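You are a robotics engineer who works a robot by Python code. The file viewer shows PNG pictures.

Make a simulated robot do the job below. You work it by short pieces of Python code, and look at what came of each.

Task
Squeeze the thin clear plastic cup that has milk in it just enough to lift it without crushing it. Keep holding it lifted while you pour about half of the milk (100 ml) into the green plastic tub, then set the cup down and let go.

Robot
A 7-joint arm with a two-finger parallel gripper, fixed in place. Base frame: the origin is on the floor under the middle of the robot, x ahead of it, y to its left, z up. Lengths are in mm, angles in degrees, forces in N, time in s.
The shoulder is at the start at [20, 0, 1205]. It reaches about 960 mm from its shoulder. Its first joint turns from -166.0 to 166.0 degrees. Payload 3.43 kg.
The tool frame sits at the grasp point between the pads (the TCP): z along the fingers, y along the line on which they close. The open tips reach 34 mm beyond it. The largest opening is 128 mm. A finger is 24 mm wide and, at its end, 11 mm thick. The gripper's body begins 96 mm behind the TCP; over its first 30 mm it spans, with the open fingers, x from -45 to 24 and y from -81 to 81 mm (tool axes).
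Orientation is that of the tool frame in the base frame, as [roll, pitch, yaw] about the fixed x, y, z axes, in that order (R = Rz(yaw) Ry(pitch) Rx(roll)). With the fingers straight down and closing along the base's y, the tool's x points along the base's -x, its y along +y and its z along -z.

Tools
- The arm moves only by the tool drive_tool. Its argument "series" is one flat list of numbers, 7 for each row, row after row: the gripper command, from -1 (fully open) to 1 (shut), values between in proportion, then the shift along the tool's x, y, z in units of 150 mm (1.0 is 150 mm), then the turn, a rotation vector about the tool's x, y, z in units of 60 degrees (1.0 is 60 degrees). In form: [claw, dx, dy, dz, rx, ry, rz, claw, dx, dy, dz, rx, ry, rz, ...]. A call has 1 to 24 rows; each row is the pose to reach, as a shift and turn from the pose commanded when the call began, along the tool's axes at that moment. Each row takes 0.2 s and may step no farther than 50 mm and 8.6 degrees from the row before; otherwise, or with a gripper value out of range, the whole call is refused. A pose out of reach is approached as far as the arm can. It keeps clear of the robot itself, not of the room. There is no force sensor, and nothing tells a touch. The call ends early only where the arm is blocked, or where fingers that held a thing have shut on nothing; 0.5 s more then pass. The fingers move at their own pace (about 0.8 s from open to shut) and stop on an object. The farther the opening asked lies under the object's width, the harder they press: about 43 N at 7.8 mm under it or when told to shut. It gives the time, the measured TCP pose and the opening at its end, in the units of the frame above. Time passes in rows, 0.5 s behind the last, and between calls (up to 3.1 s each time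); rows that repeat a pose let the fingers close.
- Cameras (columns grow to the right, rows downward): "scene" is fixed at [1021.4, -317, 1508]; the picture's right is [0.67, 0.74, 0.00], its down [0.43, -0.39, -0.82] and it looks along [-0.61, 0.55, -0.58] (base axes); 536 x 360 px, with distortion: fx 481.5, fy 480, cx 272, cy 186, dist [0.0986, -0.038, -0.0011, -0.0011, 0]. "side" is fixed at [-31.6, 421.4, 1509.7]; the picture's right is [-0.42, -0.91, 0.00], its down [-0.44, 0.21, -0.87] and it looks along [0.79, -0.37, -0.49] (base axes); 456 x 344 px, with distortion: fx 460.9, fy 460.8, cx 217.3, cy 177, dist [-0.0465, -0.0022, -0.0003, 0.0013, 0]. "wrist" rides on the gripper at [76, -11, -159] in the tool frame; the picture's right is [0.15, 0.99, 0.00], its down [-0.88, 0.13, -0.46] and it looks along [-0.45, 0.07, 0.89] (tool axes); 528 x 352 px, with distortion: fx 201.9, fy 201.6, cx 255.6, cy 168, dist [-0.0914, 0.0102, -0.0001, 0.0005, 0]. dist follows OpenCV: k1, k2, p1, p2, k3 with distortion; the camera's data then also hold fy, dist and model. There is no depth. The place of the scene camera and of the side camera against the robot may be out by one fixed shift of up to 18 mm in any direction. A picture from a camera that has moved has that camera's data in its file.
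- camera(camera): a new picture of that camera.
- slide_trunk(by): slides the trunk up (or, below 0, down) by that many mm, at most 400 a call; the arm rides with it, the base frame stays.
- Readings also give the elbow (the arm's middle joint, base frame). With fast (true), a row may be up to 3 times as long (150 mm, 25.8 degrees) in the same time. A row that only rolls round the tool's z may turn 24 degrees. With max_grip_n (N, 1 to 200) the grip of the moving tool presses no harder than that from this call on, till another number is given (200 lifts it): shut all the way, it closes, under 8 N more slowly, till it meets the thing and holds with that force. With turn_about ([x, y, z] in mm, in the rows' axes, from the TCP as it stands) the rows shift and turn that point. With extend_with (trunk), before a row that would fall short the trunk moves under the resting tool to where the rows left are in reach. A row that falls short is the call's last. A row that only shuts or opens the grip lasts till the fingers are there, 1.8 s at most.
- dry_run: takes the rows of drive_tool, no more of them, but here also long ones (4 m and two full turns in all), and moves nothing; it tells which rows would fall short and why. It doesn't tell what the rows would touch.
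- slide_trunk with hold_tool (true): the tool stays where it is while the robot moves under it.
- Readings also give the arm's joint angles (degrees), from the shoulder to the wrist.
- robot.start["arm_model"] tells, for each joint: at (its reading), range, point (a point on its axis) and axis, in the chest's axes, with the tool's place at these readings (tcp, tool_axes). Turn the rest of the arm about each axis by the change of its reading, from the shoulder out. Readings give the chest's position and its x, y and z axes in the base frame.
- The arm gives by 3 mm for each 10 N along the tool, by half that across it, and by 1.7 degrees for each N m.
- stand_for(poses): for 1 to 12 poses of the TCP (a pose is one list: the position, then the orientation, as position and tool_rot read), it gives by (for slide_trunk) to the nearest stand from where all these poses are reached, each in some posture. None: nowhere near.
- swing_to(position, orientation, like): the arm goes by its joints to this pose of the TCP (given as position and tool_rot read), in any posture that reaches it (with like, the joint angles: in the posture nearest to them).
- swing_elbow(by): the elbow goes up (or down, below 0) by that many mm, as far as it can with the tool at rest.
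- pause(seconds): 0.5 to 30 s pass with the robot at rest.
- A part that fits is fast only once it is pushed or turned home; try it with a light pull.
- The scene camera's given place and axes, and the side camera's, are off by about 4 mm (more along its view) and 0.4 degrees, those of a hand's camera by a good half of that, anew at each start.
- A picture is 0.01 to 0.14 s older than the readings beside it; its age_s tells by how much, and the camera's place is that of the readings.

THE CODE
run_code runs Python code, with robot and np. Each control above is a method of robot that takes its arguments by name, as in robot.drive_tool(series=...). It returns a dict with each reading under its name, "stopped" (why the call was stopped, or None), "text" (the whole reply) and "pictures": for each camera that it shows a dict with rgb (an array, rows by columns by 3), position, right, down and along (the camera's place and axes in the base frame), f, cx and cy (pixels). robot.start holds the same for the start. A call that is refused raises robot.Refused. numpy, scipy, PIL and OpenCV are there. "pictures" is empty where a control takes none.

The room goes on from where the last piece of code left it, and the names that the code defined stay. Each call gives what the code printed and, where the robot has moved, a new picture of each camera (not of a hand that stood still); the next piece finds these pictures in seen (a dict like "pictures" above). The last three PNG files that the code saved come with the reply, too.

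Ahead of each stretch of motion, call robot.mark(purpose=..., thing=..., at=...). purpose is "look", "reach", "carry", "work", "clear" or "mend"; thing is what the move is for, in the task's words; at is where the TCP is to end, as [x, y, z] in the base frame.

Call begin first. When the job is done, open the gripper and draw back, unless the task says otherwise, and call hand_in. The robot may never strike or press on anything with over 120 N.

Request:
begin()

```text
The code runs in /workdir/runs/start0.
t: 0.0
position: [470.7, -111.8, 1250.0]
tool_rot: [-180.0, 0.0, 180.0]
grip_width: 128.1
joint angles: [20.2, 13.2, 7.6, 90.4, -1.8, 76.5, -12.4]
elbow: [129.9, -38.9, 1546.8]
trunk travel left (down, up): [-269.0, 56.0]
chest position: [0.7, 0.3, 1204.7]
chest axes: [[1.0, 0.0004, 0.0], [-0.0004, 1.0, 0.0], [0.0, 0.0, 1.0]]
at 0 s; pictures: scene, wrist, side
```

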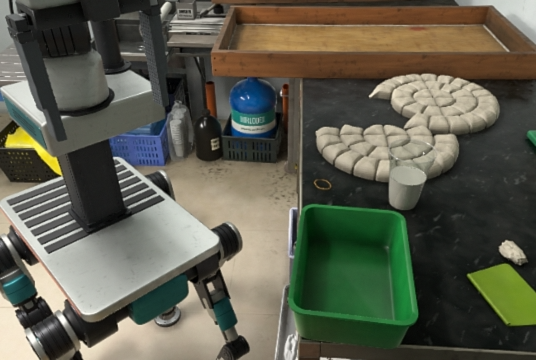

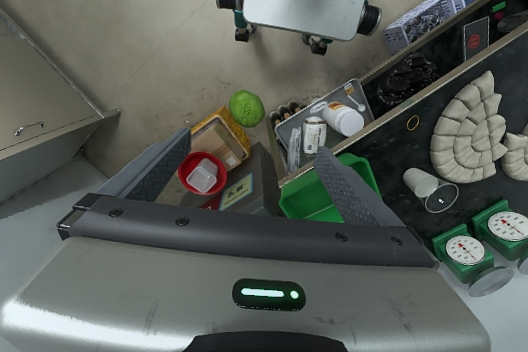

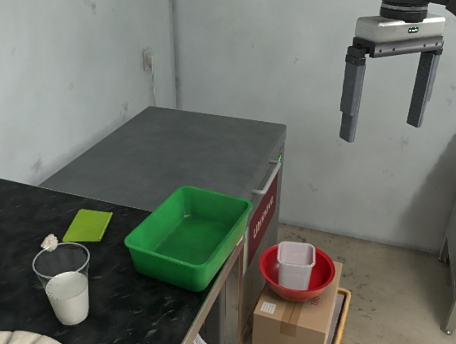

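```python
import numpy as np, cv2
from PIL import Image
s=robot.start
for k,v in s.items():
    if k!='pictures': print(k, v)
for n,p in s['pictures'].items():
    print(n,{k:v for k,v in p.items() if k!='rgb'}, p['rgb'].shape)
    Image.fromarray(p['rgb']).resize((p['rgb'].shape[1]*3,p['rgb'].shape[0]*3),Image.LANCZOS).save(f'{n}_0.png')
```

```text
stopped None
text t: 0.0
position: [470.7, -111.8, 1250.0]
tool_rot: [-180.0, 0.0, 180.0]
grip_width: 128.1
joint angles: [20.2, 13.2, 7.6, 90.4, -1.8, 76.5, -12.4]
elbow: [129.9, -38.9, 1546.8]
trunk travel left (down, up): [-269.0, 56.0]
chest position: [0.7, 0.3, 1204.7]
chest axes: [[1.0, 0.0004, 0.0], [-0.0004, 1.0, 0.0], [0.0, 0.0, 1.0]]
t 0.0
position [470.7, -111.8, 1250.0]
tool_rot [-180.0, 0.0, 180.0]
grip_width 128.1
joint angles [20.2, 13.2, 7.6, 90.4, -1.8, 76.5, -12.4]
elbow [129.9, -38.9, 1546.8]
trunk travel left (down, up) [-269.0, 56.0]
chest position [0.7, 0.3, 1204.7]
chest axes [[1.0, 0.0004, 0.0], [-0.0004, 1.0, 0.0], [0.0, 0.0, 1.0]]
arm_model {'at': [20.15, 13.18, 7.56, 90.43, -1.77, 76.5, -12.39], 'range': [[-164.0, 164.0], [-84.0, 118.0], [-147.0, 147.0], [2.0, 147.0], [-164.0, 164.0], [-115.0, 115.0], [-172.0, 172.0]], 'point': [[20.0, 0.0, -150.0], [20.0, 0.0, 0.0], [43.1, -8.5, 105.2], [131.3, -35.8, 342.4], [245.7, -62.0, 351.2], [471.7, -111.6, 295.7], [471.7, -111.6, 225.7]], 'axis': [[0.0, 0.0, -1.0], [0.3445, 0.9388, 0.0], [0.2141, -0.0786, 0.9736], [0.2212, 0.9748, 0.03], [0.9498, -0.2084, -0.2334], [0.2143, 0.9768, 0.0], [0.0, 0.0, -1.0]], 'slides': [False, False, False, False, False, False, False], 'tcp': [471.7, -111.6, 44.7], 'tool_axes': [[-1.0, -0.0003, 0.0], [-0.0003, 1.0, 0.0], [0.0, 0.0, -1.0]]}
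scene {'position': array([1021.4, -317. , 1508. ]), 'right': array([0.6702, 0.7422, 0.    ]), 'down': array([ 0.4295, -0.3879, -0.8155]), 'along': array([-0.6053,  0.5466, -0.5787]), 'f': 481.5, 'cx': 272.0, 'cy': 186.0, 'fy': 480.0, 'dist': array([ 0.0986, -0.038 , -0.0011, -0.0011,  0.    ]), 'model': 'radial', 'age_s': 0.101} (360, 536, 3)
wrist {'position': array([ 394.8, -123.5, 1407.7]), 'right': array([-1.455e-01,  9.893e-01,  1.000e-04]), 'down': array([0.8807, 0.1295, 0.4556]), 'along': array([ 0.4507,  0.0664, -0.8902]), 'f': 201.9, 'cx': 255.6, 'cy': 168.0, 'fy': 201.6, 'dist': array([-0.0914,  0.0102, -0.0001,  0.0005,  0.    ]), 'model': 'radial', 'age_s': 0.12} (352, 528, 3)
side {'position': array([ -31.6,  421.4, 1509.7]), 'right': array([-0.4212, -0.907 ,  0.    ]), 'down': array([-0.4449,  0.2066, -0.8715]), 'along': array([ 0.7904, -0.367 , -0.4905]), 'f': 460.9, 'cx': 217.3, 'cy': 177.0, 'fy': 460.8, 'dist': array([-0.0465, -0.0022, -0.0003,  0.0013,  0.    ]), 'model': 'radial', 'age_s': 0.089} (344, 456, 3)
at 0 s; pictures: scene_0.png, wrist_0.png, side_0.png
```

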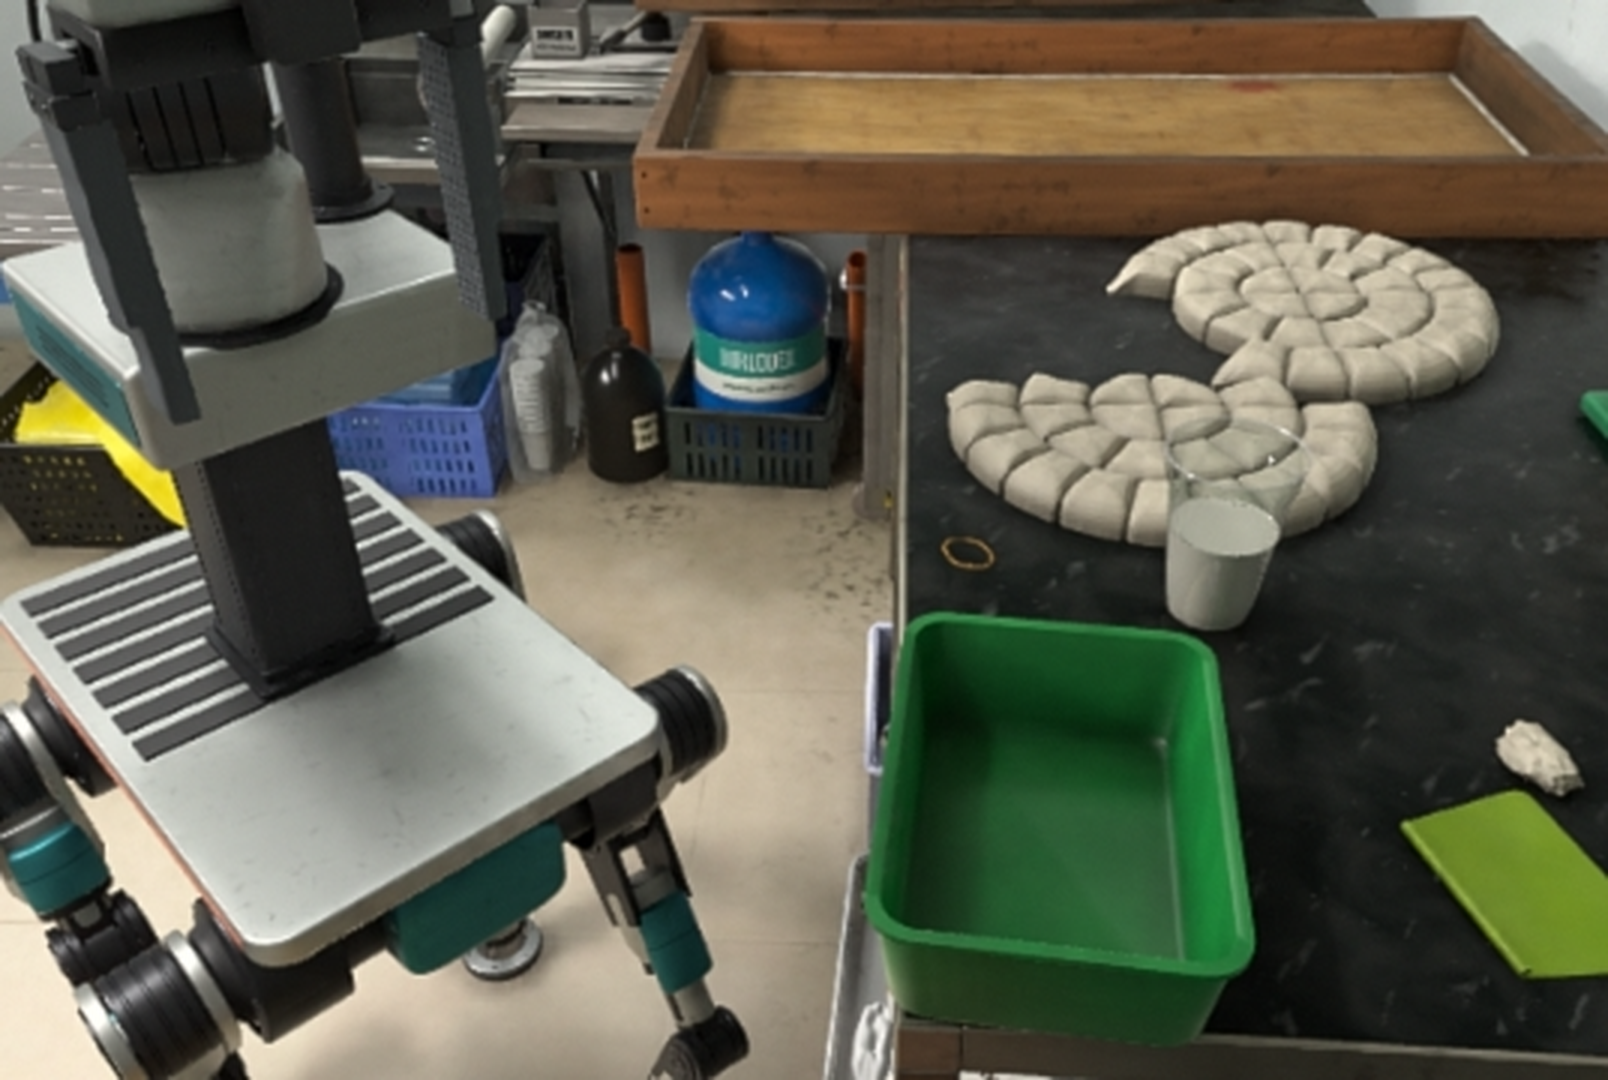

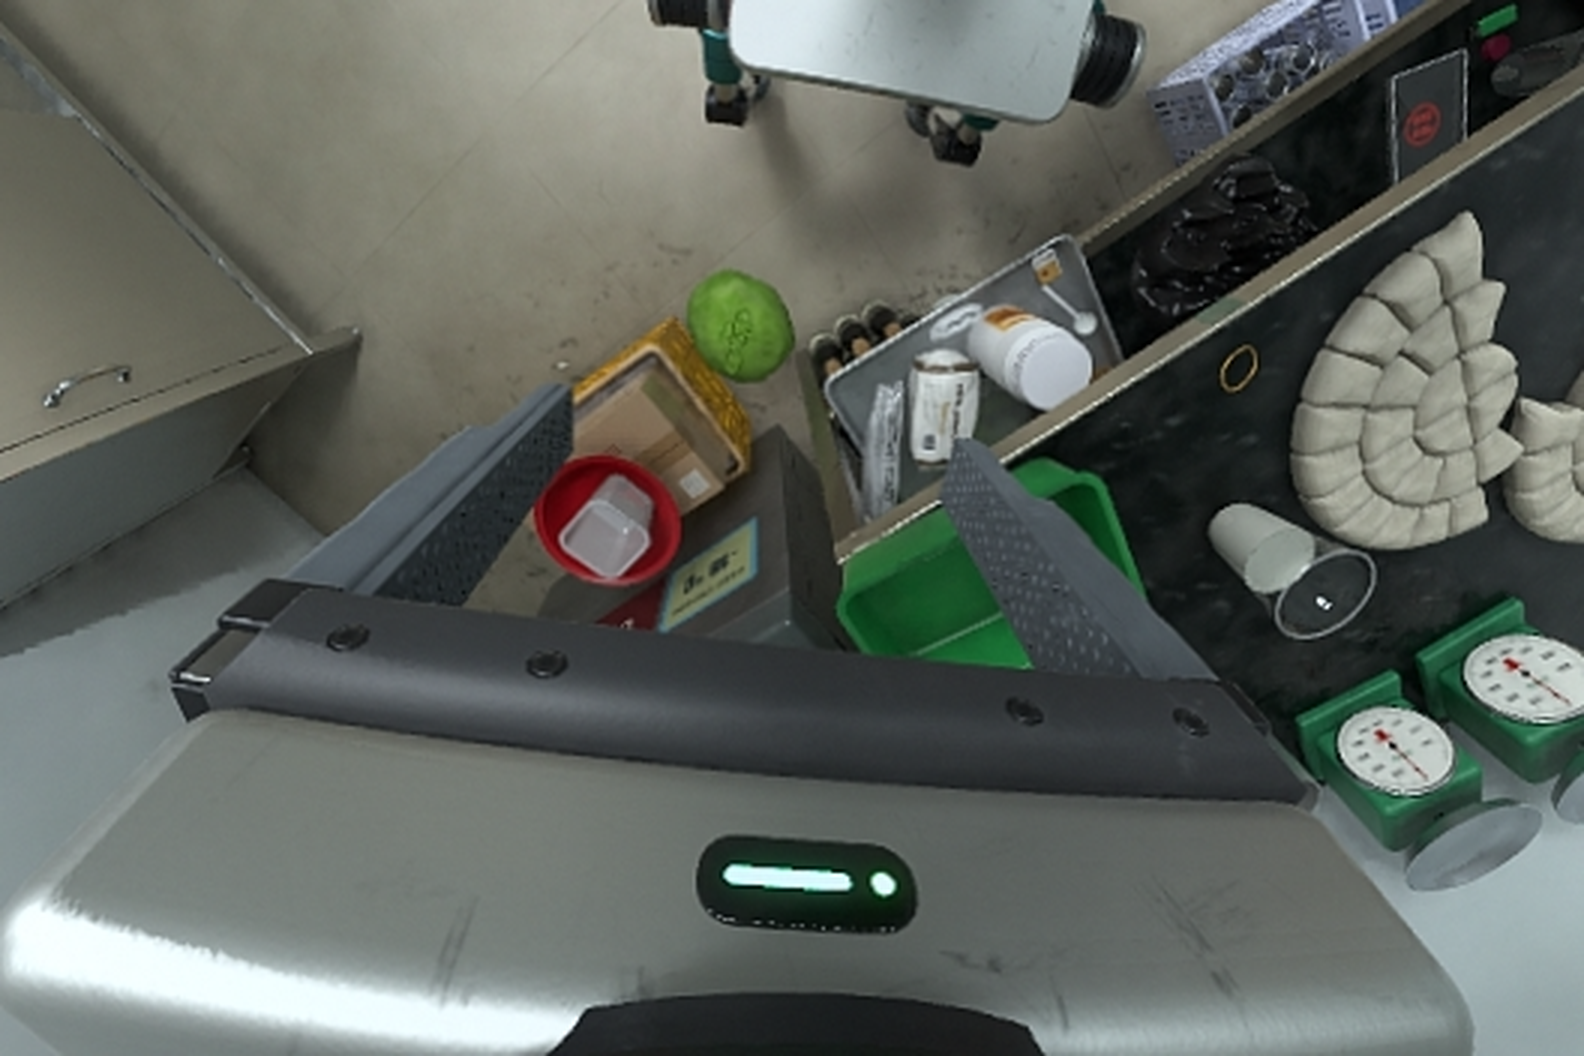

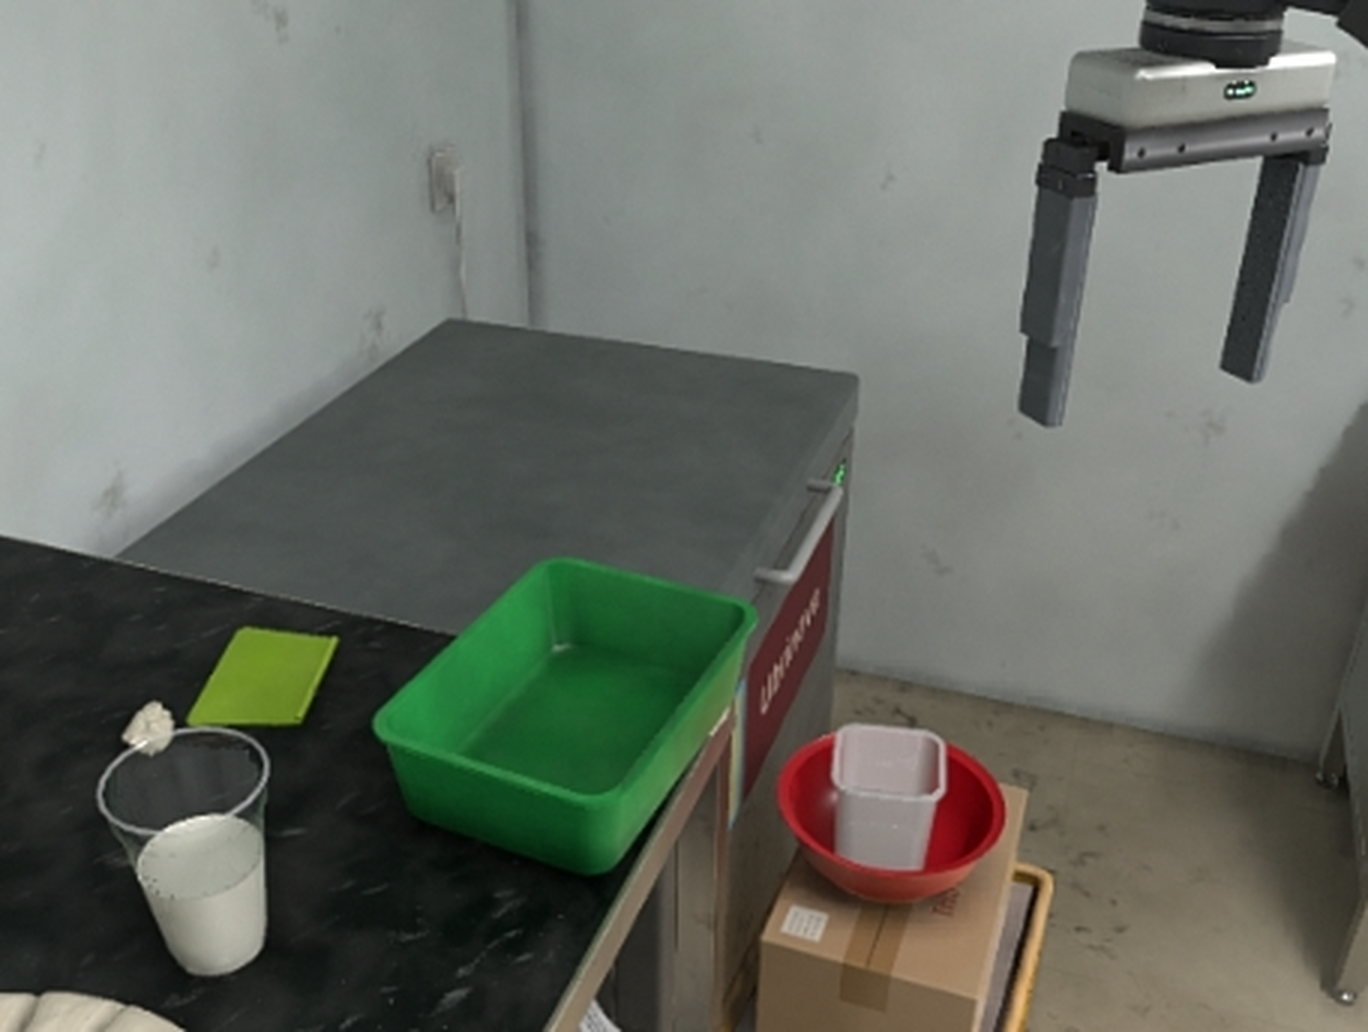

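```python
from scipy.spatial.transform import Rotation as Rot
from scipy.optimize import least_squares
def grab(n,k=6):
    acc=None
    for i in range(k):
        r=robot.camera(camera=n); p=r['pictures'][n]
        acc=p['rgb'].astype(float) if acc is None else acc+p['rgb']
    q=dict(p); q['rgb']=(acc/k).round().astype(np.uint8); q['f32']=acc/k
    return q
def Kof(p): return np.array([[p['f'],0,p['cx']],[0,p.get('fy',p['f']),p['cy']],[0,0,1.]])
def Rof(p): return np.array([p['right'],p['down'],p['along']],float)
def proj(p,X):
    X=np.atleast_2d(np.array(X,float)); c=(X-p['position'])@Rof(p).T
    uv,_=cv2.projectPoints(c.reshape(-1,1,3),np.zeros(3),np.zeros(3),Kof(p),np.array(p['dist'],float))
    return uv.reshape(-1,2)
def ray(p,uv):
    u=cv2.undistortPointsIter(np.array(uv,float).reshape(-1,1,2),Kof(p),np.array(p['dist'],float),None,None,(3,100,1e-9)).reshape(2)
    d=Rof(p).T@np.array([u[0],u[1],1.]); return d/np.linalg.norm(d)
def tri(obs):
    A=np.zeros((3,3));b=np.zeros(3)
    for p,uv in obs:
        d=ray(p,uv);M=np.eye(3)-np.outer(d,d);A+=M;b+=M@p['position']
    X=np.linalg.solve(A,b)
    return X,[np.round(proj(p,X)[0]-uv,1) for p,uv in obs]
def onz(p,uv,z):
    d=ray(p,uv);return p['position']+d*(z-p['position'][2])/d[2]
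def crop(p,box,sc,name,curves=(),grid=True,gamma=1.0):
    x0,y0,x1,y1=box
    im=p['rgb'][y0:y1,x0:x1]
    if gamma!=1: im=(255*(im/255.)**gamma).astype(np.uint8)
    im=cv2.resize(im,None,fx=sc,fy=sc,interpolation=cv2.INTER_CUBIC).copy()
    if grid:
        for x in range((x0+9)//10*10,x1,10):
            X=int((x-x0+.5)*sc);cv2.line(im,(X,0),(X,8),(255,255,0),1);cv2.putText(im,str(x),(X-12,20),0,.4,(255,255,0),1)
        for y in range((y0+9)//10*10,y1,10):
            Y=int((y-y0+.5)*sc);cv2.line(im,(0,Y),(8,Y),(255,255,0),1);cv2.putText(im,str(y),(10,Y+4),0,.4,(255,255,0),1)
    for uv,col in curves:
        for u in np.atleast_2d(uv):
            cv2.circle(im,(int(round((u[0]-x0+.5)*sc)),int(round((u[1]-y0+.5)*sc))),1,col,-1)
    Image.fromarray(im).save(name)
    return im
P0={n:grab(n) for n in ['scene','side','wrist']}
r=robot.camera(camera='side'); print(r['text'])
crop(P0['scene'],(370,125,455,220),11,'a.png')
crop(P0['side'],(15,230,110,335),10,'b.png')
crop(P0['wrist'],(390,155,470,225),12,'c.png')
```

```text
taken
at 0 s; pictures: a.png, b.png, c.png
```

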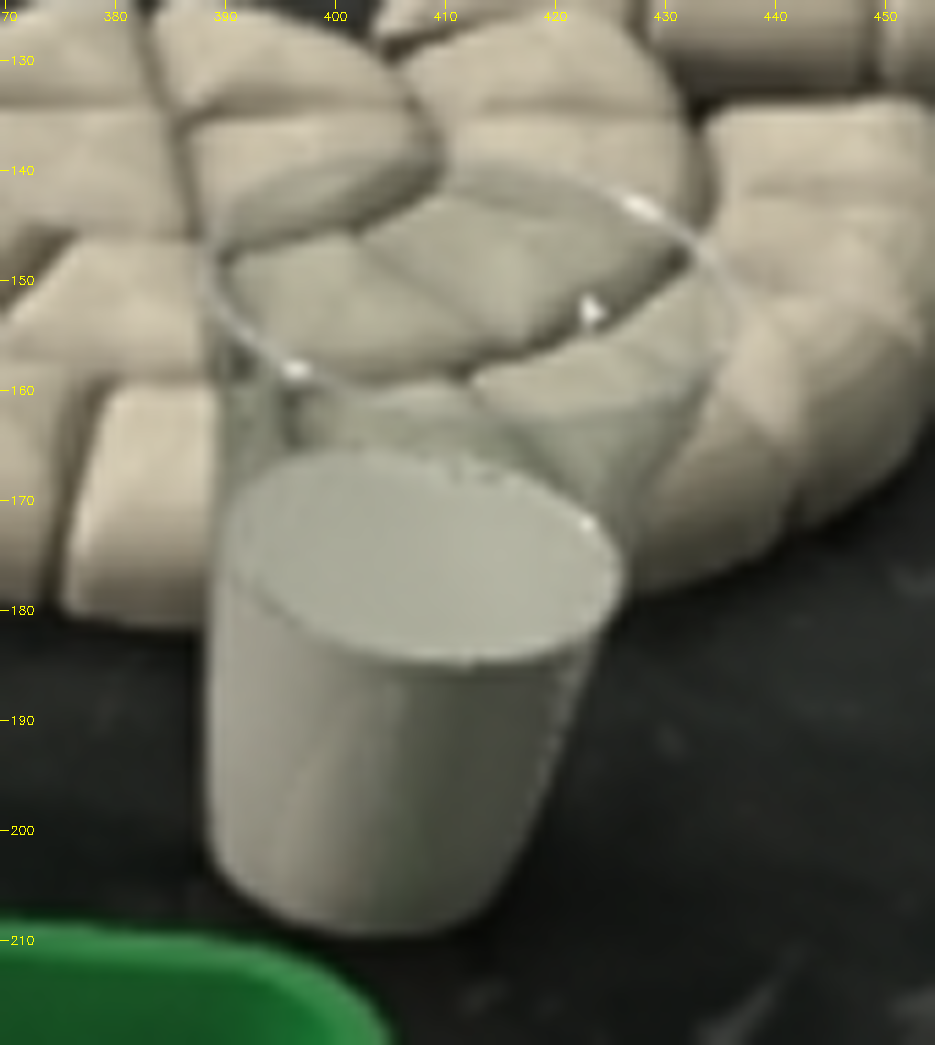

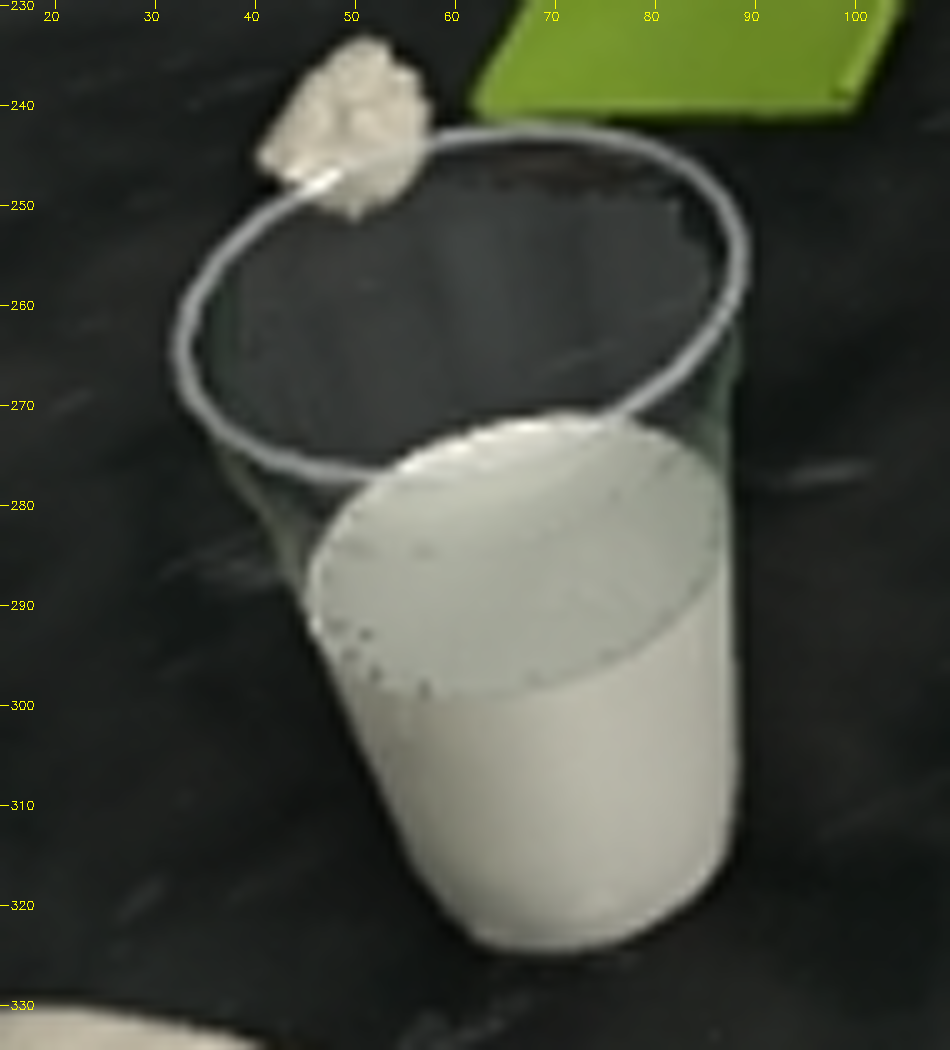

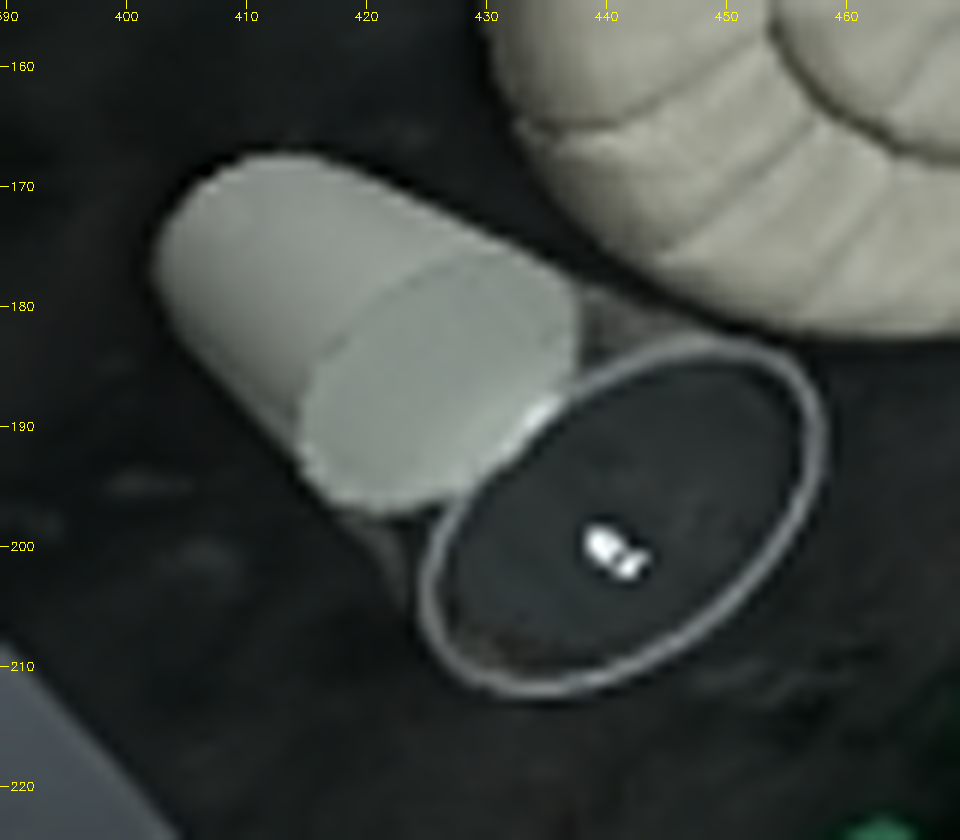

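```python
sc_,sd_,wr_=P0['scene'],P0['side'],P0['wrist']
print('rim',tri([(sc_,(412.3,151)),(sd_,(60.7,259.7)),(wr_,(441.2,197.5))]))
print('rim s-s',tri([(sc_,(412.3,151)),(sd_,(60.7,259.7))]))
print('milk',tri([(sc_,(408,175)),(sd_,(66.3,285.2)),(wr_,(426,186.7))]))
def Rtool(rpy): return Rot.from_euler('xyz',rpy,degrees=True).as_matrix()
def fingerpts(pos,rpy,w):
    R=Rtool(rpy);pts=[]
    for sy in(-1,1):
        for x in(-12,12):
            for y in (w/2,w/2+11):
                pts.append([x,sy*y,34])
    return np.array(pts)@R.T+pos
fp=fingerpts(np.array(s['position']),s['tool_rot'],128)
crop(sd_,(325,10,456,155),7,'a.png',[(proj(sd_,fp),(255,0,0))])
crop(sc_,(0,0,190,160),6,'b.png',[(proj(sc_,fp),(255,0,0))],gamma=.7)
crop(wr_,(140,100,380,230),5,'c.png',[(proj(wr_,fp),(255,0,0))])
print(proj(sd_,fp),proj(sc_,fp),proj(wr_,fp),fp)
```

```text
rim (array([ 612.30690074,  406.37661163, 1019.68340522]), [array([-2.6,  4.6]), array([0.7, 0.5]), array([4.3, 2.6])])
rim s-s (array([ 610.88735359,  409.71501604, 1025.64092924]), [array([-1.7,  1. ]), array([-1.9, -1.3])])
milk (array([613.17578451, 406.19363156, 964.04365205]), [array([-2.8,  4.8]), array([0.7, 0. ]), array([4.2, 2.1])])
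[[410.49816895 119.81965831]
 [415.30627817 118.79914468]
 [421.37730569 124.917347  ]
 [426.23445953 123.84376895]
 [350.12629052 132.64956841]
 [344.53237594 133.83981789]
 [360.24117084 138.43748361]
 [354.56283646 139.69389059]] [[ 51.97027687 144.80744962]
 [ 42.23427538 148.00075794]
 [ 43.60140824 137.14133824]
 [ 33.99511411 140.16913973]
 [149.96451216 112.28986926]
 [157.28064167 109.82888472]
 [140.58249638 106.20454798]
 [147.84203026 103.8556666 ]] [[193.19993438 151.87723782]
 [182.67554978 150.49967514]
 [193.48956772 129.55868437]
 [182.42632547 128.11332705]
 [313.40588802 167.88505976]
 [323.12523306 169.20126704]
 [319.71635426 147.24603413]
 [329.86587609 148.76345618]] [[ 482.7 -175.8 1216. ]
 [ 482.7 -186.8 1216. ]
 [ 458.7 -175.8 1216. ]
 [ 458.7 -186.8 1216. ]
 [ 482.7  -47.8 1216. ]
 [ 482.7  -36.8 1216. ]
 [ 458.7  -47.8 1216. ]
 [ 458.7  -36.8 1216. ]]
at 0 s; pictures: a.png, b.png, c.png
```

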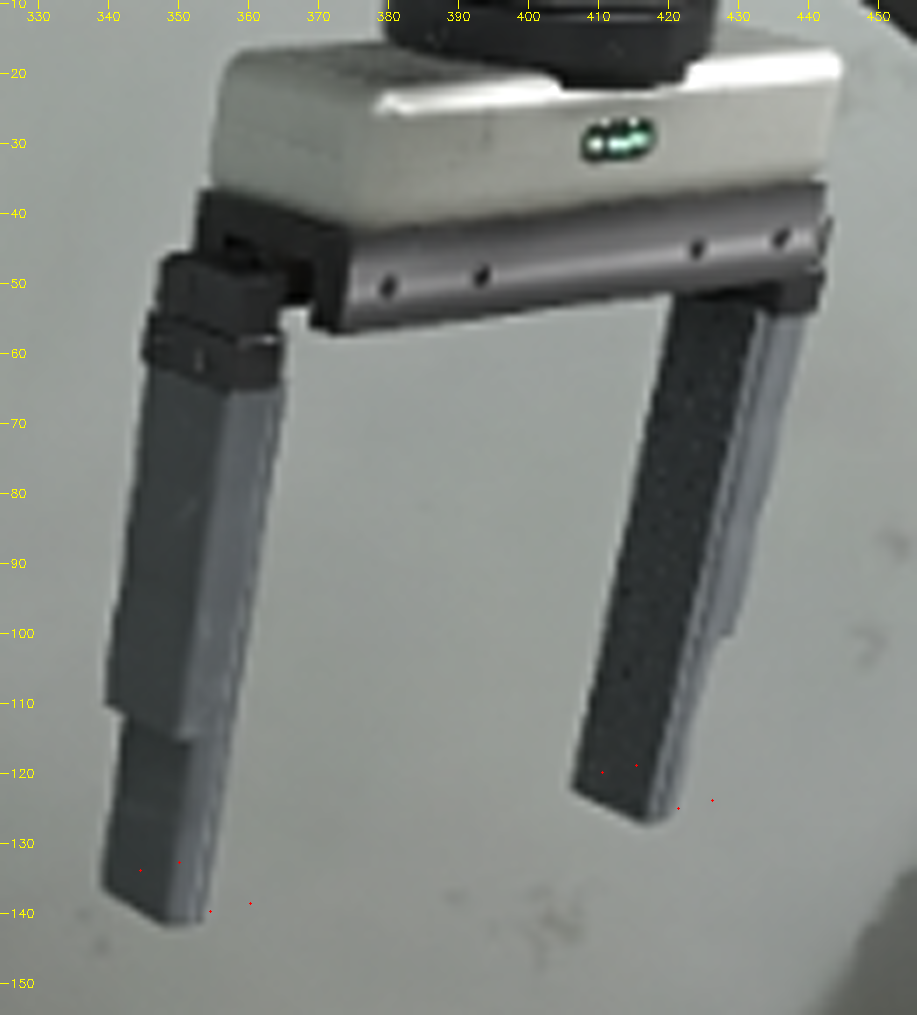

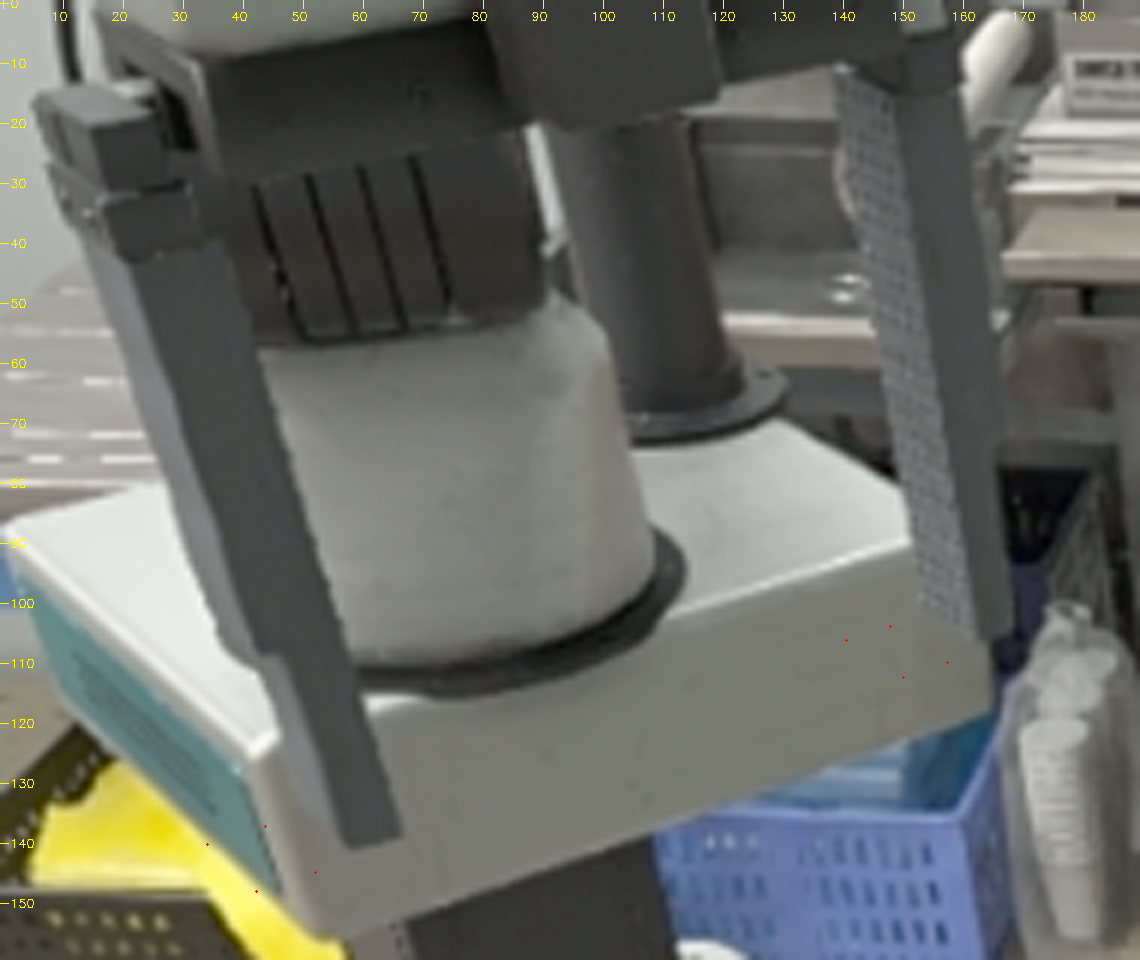

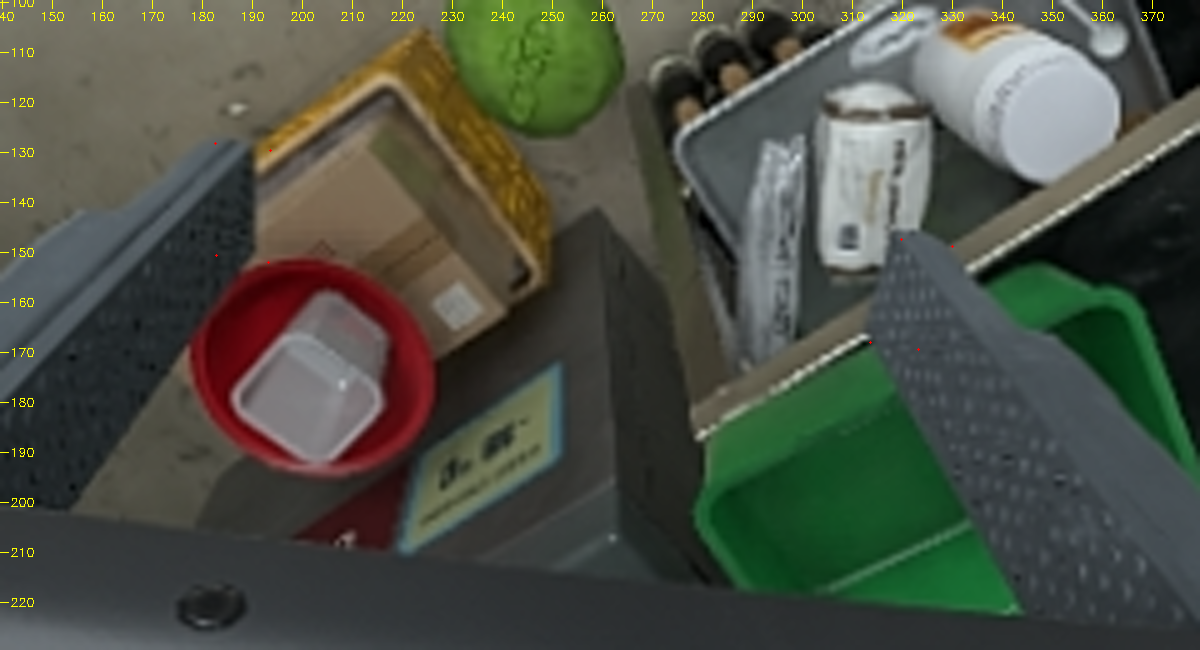

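```python
crop(sc_,(270,165,536,360),5,'a.png',gamma=.75)
crop(sd_,(0,170,270,344),5,'b.png',gamma=.75)
crop(wr_,(265,50,528,310),4,'c.png',gamma=.75)
```

```text
at 0 s; pictures: a.png, b.png, c.png
```

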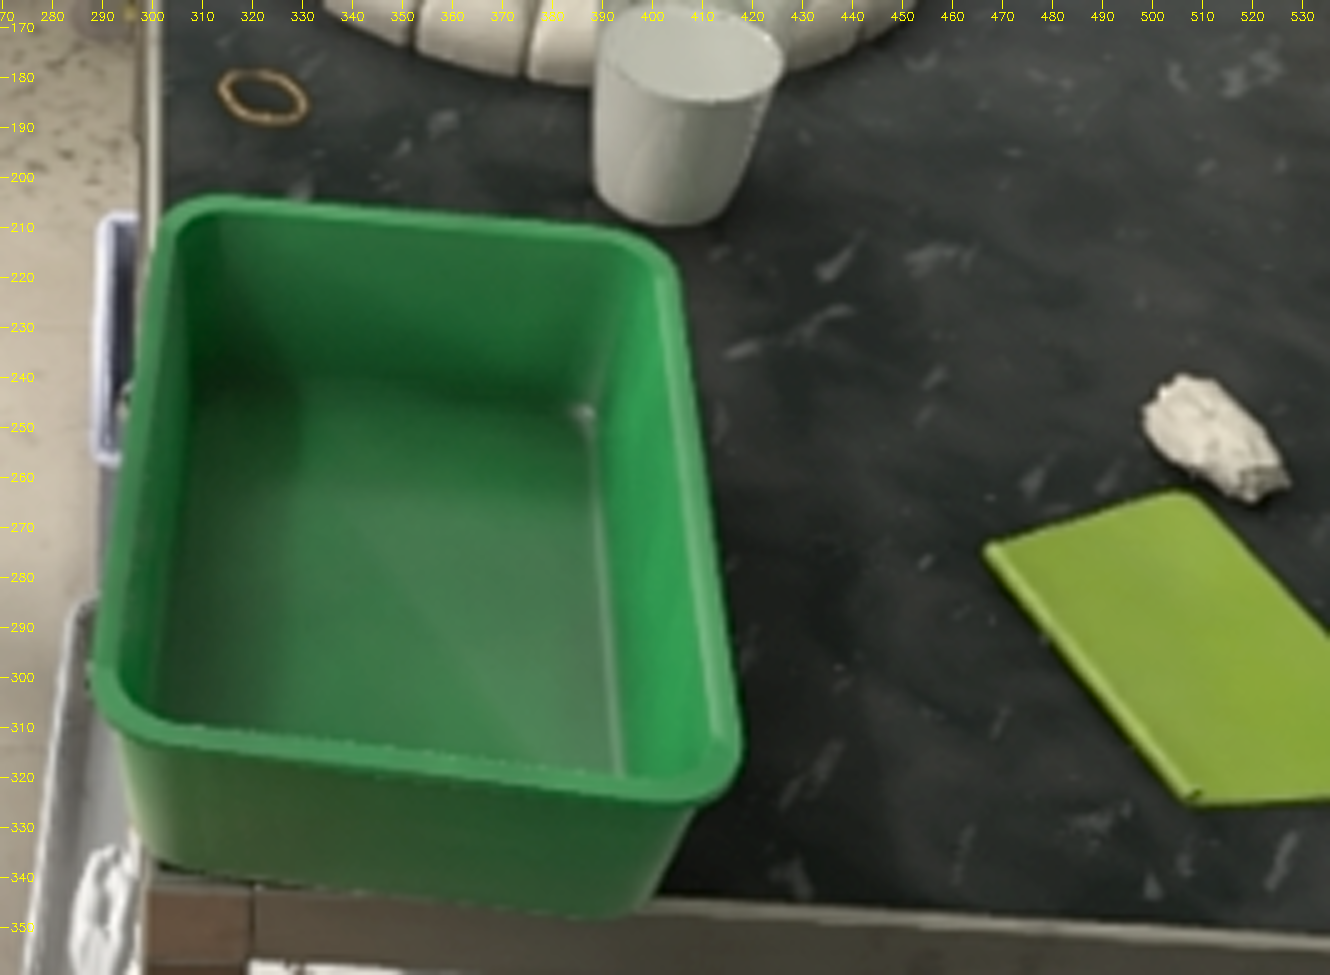

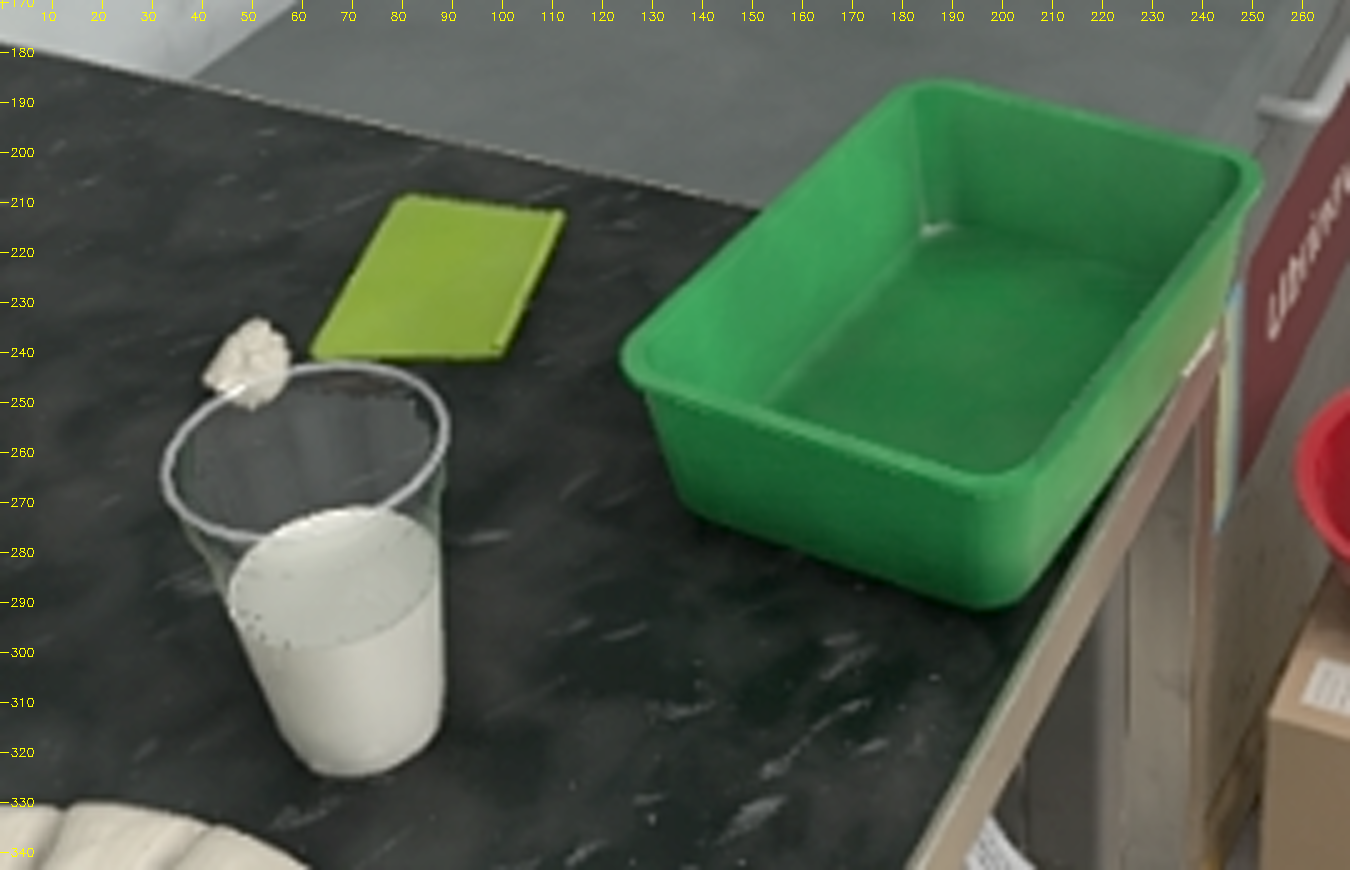

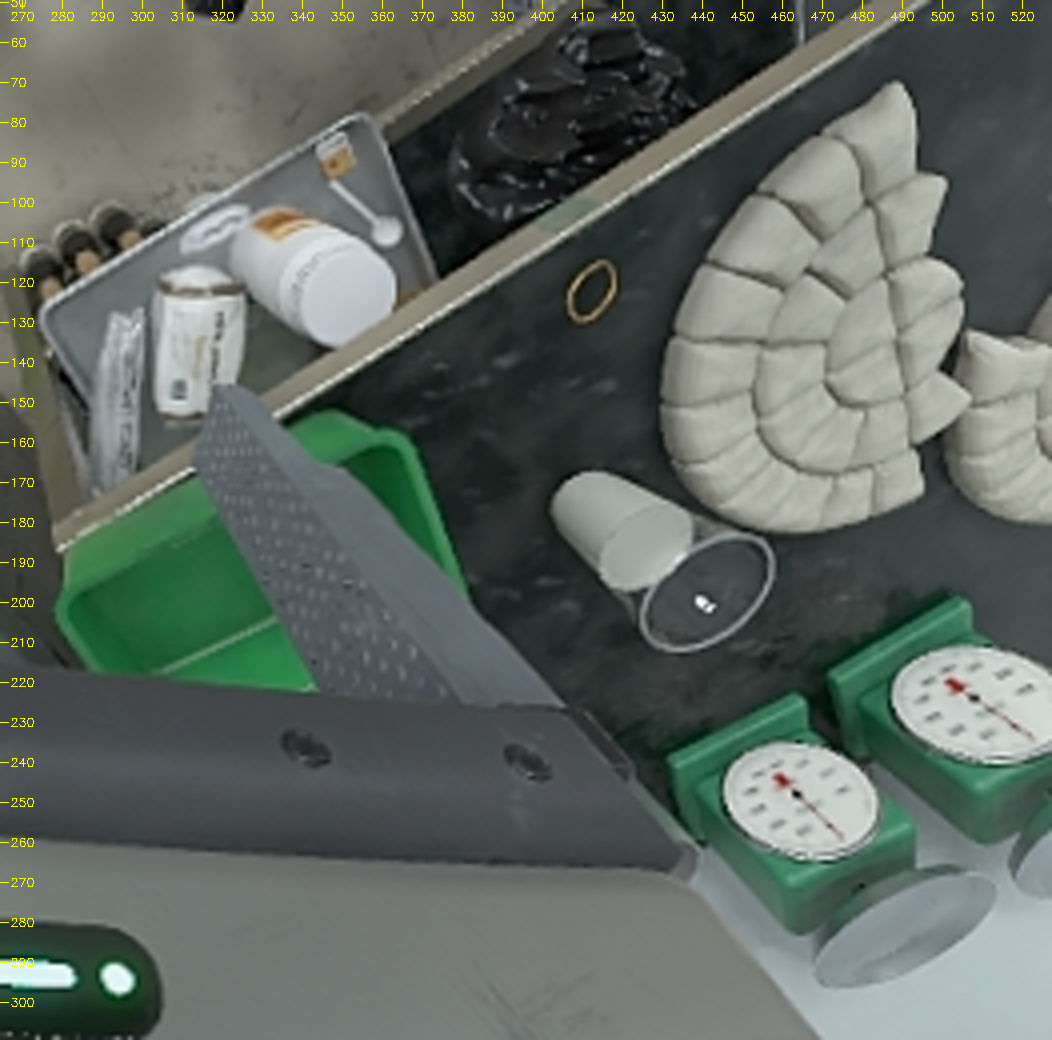

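```python
def adj(p,d):
    q=dict(p); q['position']=np.array(p['position'])+d[:3]
    R=Rof(p); U,_,Vt=np.linalg.svd(R); R=U@Vt
    R=R@Rot.from_rotvec(np.radians(d[3:6])).as_matrix().T
    q['right'],q['down'],q['along']=R; return q
def px(box,scl,pts): return np.array(pts,float)/scl-.5+np.array(box[:2])
bA=(370,125);bB=(15,230);bC=(390,155)
rimpts={'scene':px(bA,11,[(207,270),(235,325),(297,370),(637,207),(700,248),(735,310),(560,180)]),
 'side':px(bB,10,[(181,350),(200,405),(260,455),(360,477),(630,405),(700,345),(738,255),(710,185),(630,140),(530,130),(450,140),(320,182),(240,235),(195,295)]),
 'wrist':px(bC,12,[(428,595),(445,650),(500,685),(560,687),(660,655),(750,585),(803,500),(815,430),(790,372),(720,345),(640,362),(580,388),(450,520)])}
milkpts={'scene':px(bA,11,[(228,530),(260,480),(340,452),(440,455),(540,490),(600,535),(623,580),(590,632),(500,660),(420,658),(330,635),(260,590)]),
 'side':px(bB,10,[(309,585),(335,520),(410,460),(500,422),(570,413),(660,430),(715,480),(722,540),(690,600),(620,655),(530,690),(440,698),(360,680),(320,640)]),
 'wrist':px(bC,12,[(300,440),(320,485),(380,513),(440,500),(578,330),(565,285),(500,256),(440,268),(370,315),(320,375)])}
basepts={'scene':px(bA,11,[(212,865),(250,903),(310,928),(380,935),(450,925),(490,900)]),
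 'side':px(bB,10,[(450,918),(490,945),(550,953),(620,940),(690,903),(728,860)]),
 'wrist':px(bC,12,[(155,275),(162,235),(195,190),(245,160),(290,153),(170,320)])}
fobs={'side':[(0,(406.2,122.2)),(2,(416.8,127.5)),(5,(339,136.5)),(7,(348.7,142)),(6,(354,141.2))],
 'scene':[(0,(66.3,138.5)),(1,(57,141)),(4,(162.3,106.3)),(5,(168.8,104.5)),(6,(153,100.5))],
 'wrist':[(0,(190.5,151)),(2,(190.3,128.3)),(4,(313.3,166.5)),(6,(318,145.5))]}
tie=[{'scene':(322.2,184),'wrist':(412.4,122.4)},
     {'scene':(466.5,274),'side':(99.8,240.5)},
     {'scene':(508,325),'side':(112.5,212)},
     {'scene':(507,262.3),'side':(61.3,240.6)},
     {'scene':(298.5,342),'wrist':(278.8,187.3)},
     {'scene':(511.5,251.5),'side':(50,242)}]
th=np.linspace(0,2*np.pi,361)
def circ(c,r): return np.c_[c[0]+r*np.cos(th),c[1]+r*np.sin(th),np.full_like(th,c[2])]
def sdist(poly,pts):
    a=poly[:-1];b=poly[1:];e=b-a
    out=[]
    for q in pts:
        t=np.clip(((q-a)*e).sum(1)/(e*e).sum(1),0,1);d=q-(a+t[:,None]*e);n=np.hypot(*d.T);i=n.argmin()
        out.append(n[i]*np.sign(e[i,0]*d[i,1]-e[i,1]*d[i,0]))
    return np.array(out)
names=['scene','side','wrist']
T0=np.array([tri([(P0[n],uv) for n,uv in t.items()])[0] for t in tie])
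def unpack(x):
    return {n:adj(P0[n],x[6*i:6*i+6]) for i,n in enumerate(names)},x[18:26],x[26:].reshape(-1,3)
def res(x):
    C,c,T=unpack(x);r=[]
    cx,cy,z0,zm,zr,r0,rm,rr=c
    for i,n in enumerate(names):
        r+=list(x[6*i:6*i+3]/(2.5 if n=='wrist' else 10));r+=list(x[6*i+3:6*i+6]/(.22 if n=='wrist' else .35))
        r+=list(sdist(proj(C[n],circ((cx,cy,zr),rr)),rimpts[n])/.4)
        r+=list(sdist(proj(C[n],circ((cx,cy,zm),rm)),milkpts[n])/.5)
        r+=list(sdist(proj(C[n],circ((cx,cy,z0),r0)),basepts[n])/.5)
        for j,uv in fobs[n]: r+=list((proj(C[n],fp[j])[0]-uv)/.9)
    for t,X in zip(tie,T):
        for n,uv in t.items(): r+=list((proj(C[n],X)[0]-uv)/.8)
    return np.array(r)
x0=np.r_[np.zeros(18),612,406,895,964,1020,28,37,47,T0.ravel()]
o=least_squares(res,x0)
np.set_printoptions(precision=2,suppress=True,linewidth=160)
C,c,T=unpack(o.x);print(o.cost,len(o.fun));print(o.x[:18].reshape(3,6));print(c);print(T)
cov=np.linalg.inv(o.jac.T@o.jac);print(np.sqrt(np.diag(cov))[18:26])
cx,cy,z0,zm,zr,r0,rm,rr=c
print('vol',np.pi*(zm-z0)/3*(r0**2+r0*rm+rm**2)/1000)
def cv_(n): return [(proj(C[n],circ((cx,cy,z),r)[::6]),(255,0,0)) for z,r in((z0,r0),(zm,rm),(zr,rr))]
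crop(P0['scene'],(370,125,455,220),11,'a.png',cv_('scene'))
crop(P0['side'],(15,230,110,335),10,'b.png',cv_('side'))
crop(P0['wrist'],(390,155,470,225),12,'c.png',cv_('wrist'))
```

```text
22.82905568923664 158
[[ -3.31 -14.84  -4.04  -0.2    0.04   0.09]
 [  4.36 -16.77  -2.45  -0.15   0.01   0.16]
 [  1.45   0.86  -0.97   0.46  -0.03  -0.09]]
[ 609.67  390.75  902.34  969.83 1025.28   26.59   34.26   44.04]
[[457.55 315.5  903.03]
 [801.25 301.2  903.33]
 [896.33 249.84 904.97]
 [832.31 377.1  904.5 ]
 [708.37  -2.9  899.32]
 [826.82 400.17 911.61]]
[1.68 2.9  2.87 2.34 2.03 0.79 0.28 0.31]
vol 197.34993325970262
at 0 s; pictures: a.png, b.png, c.png
```

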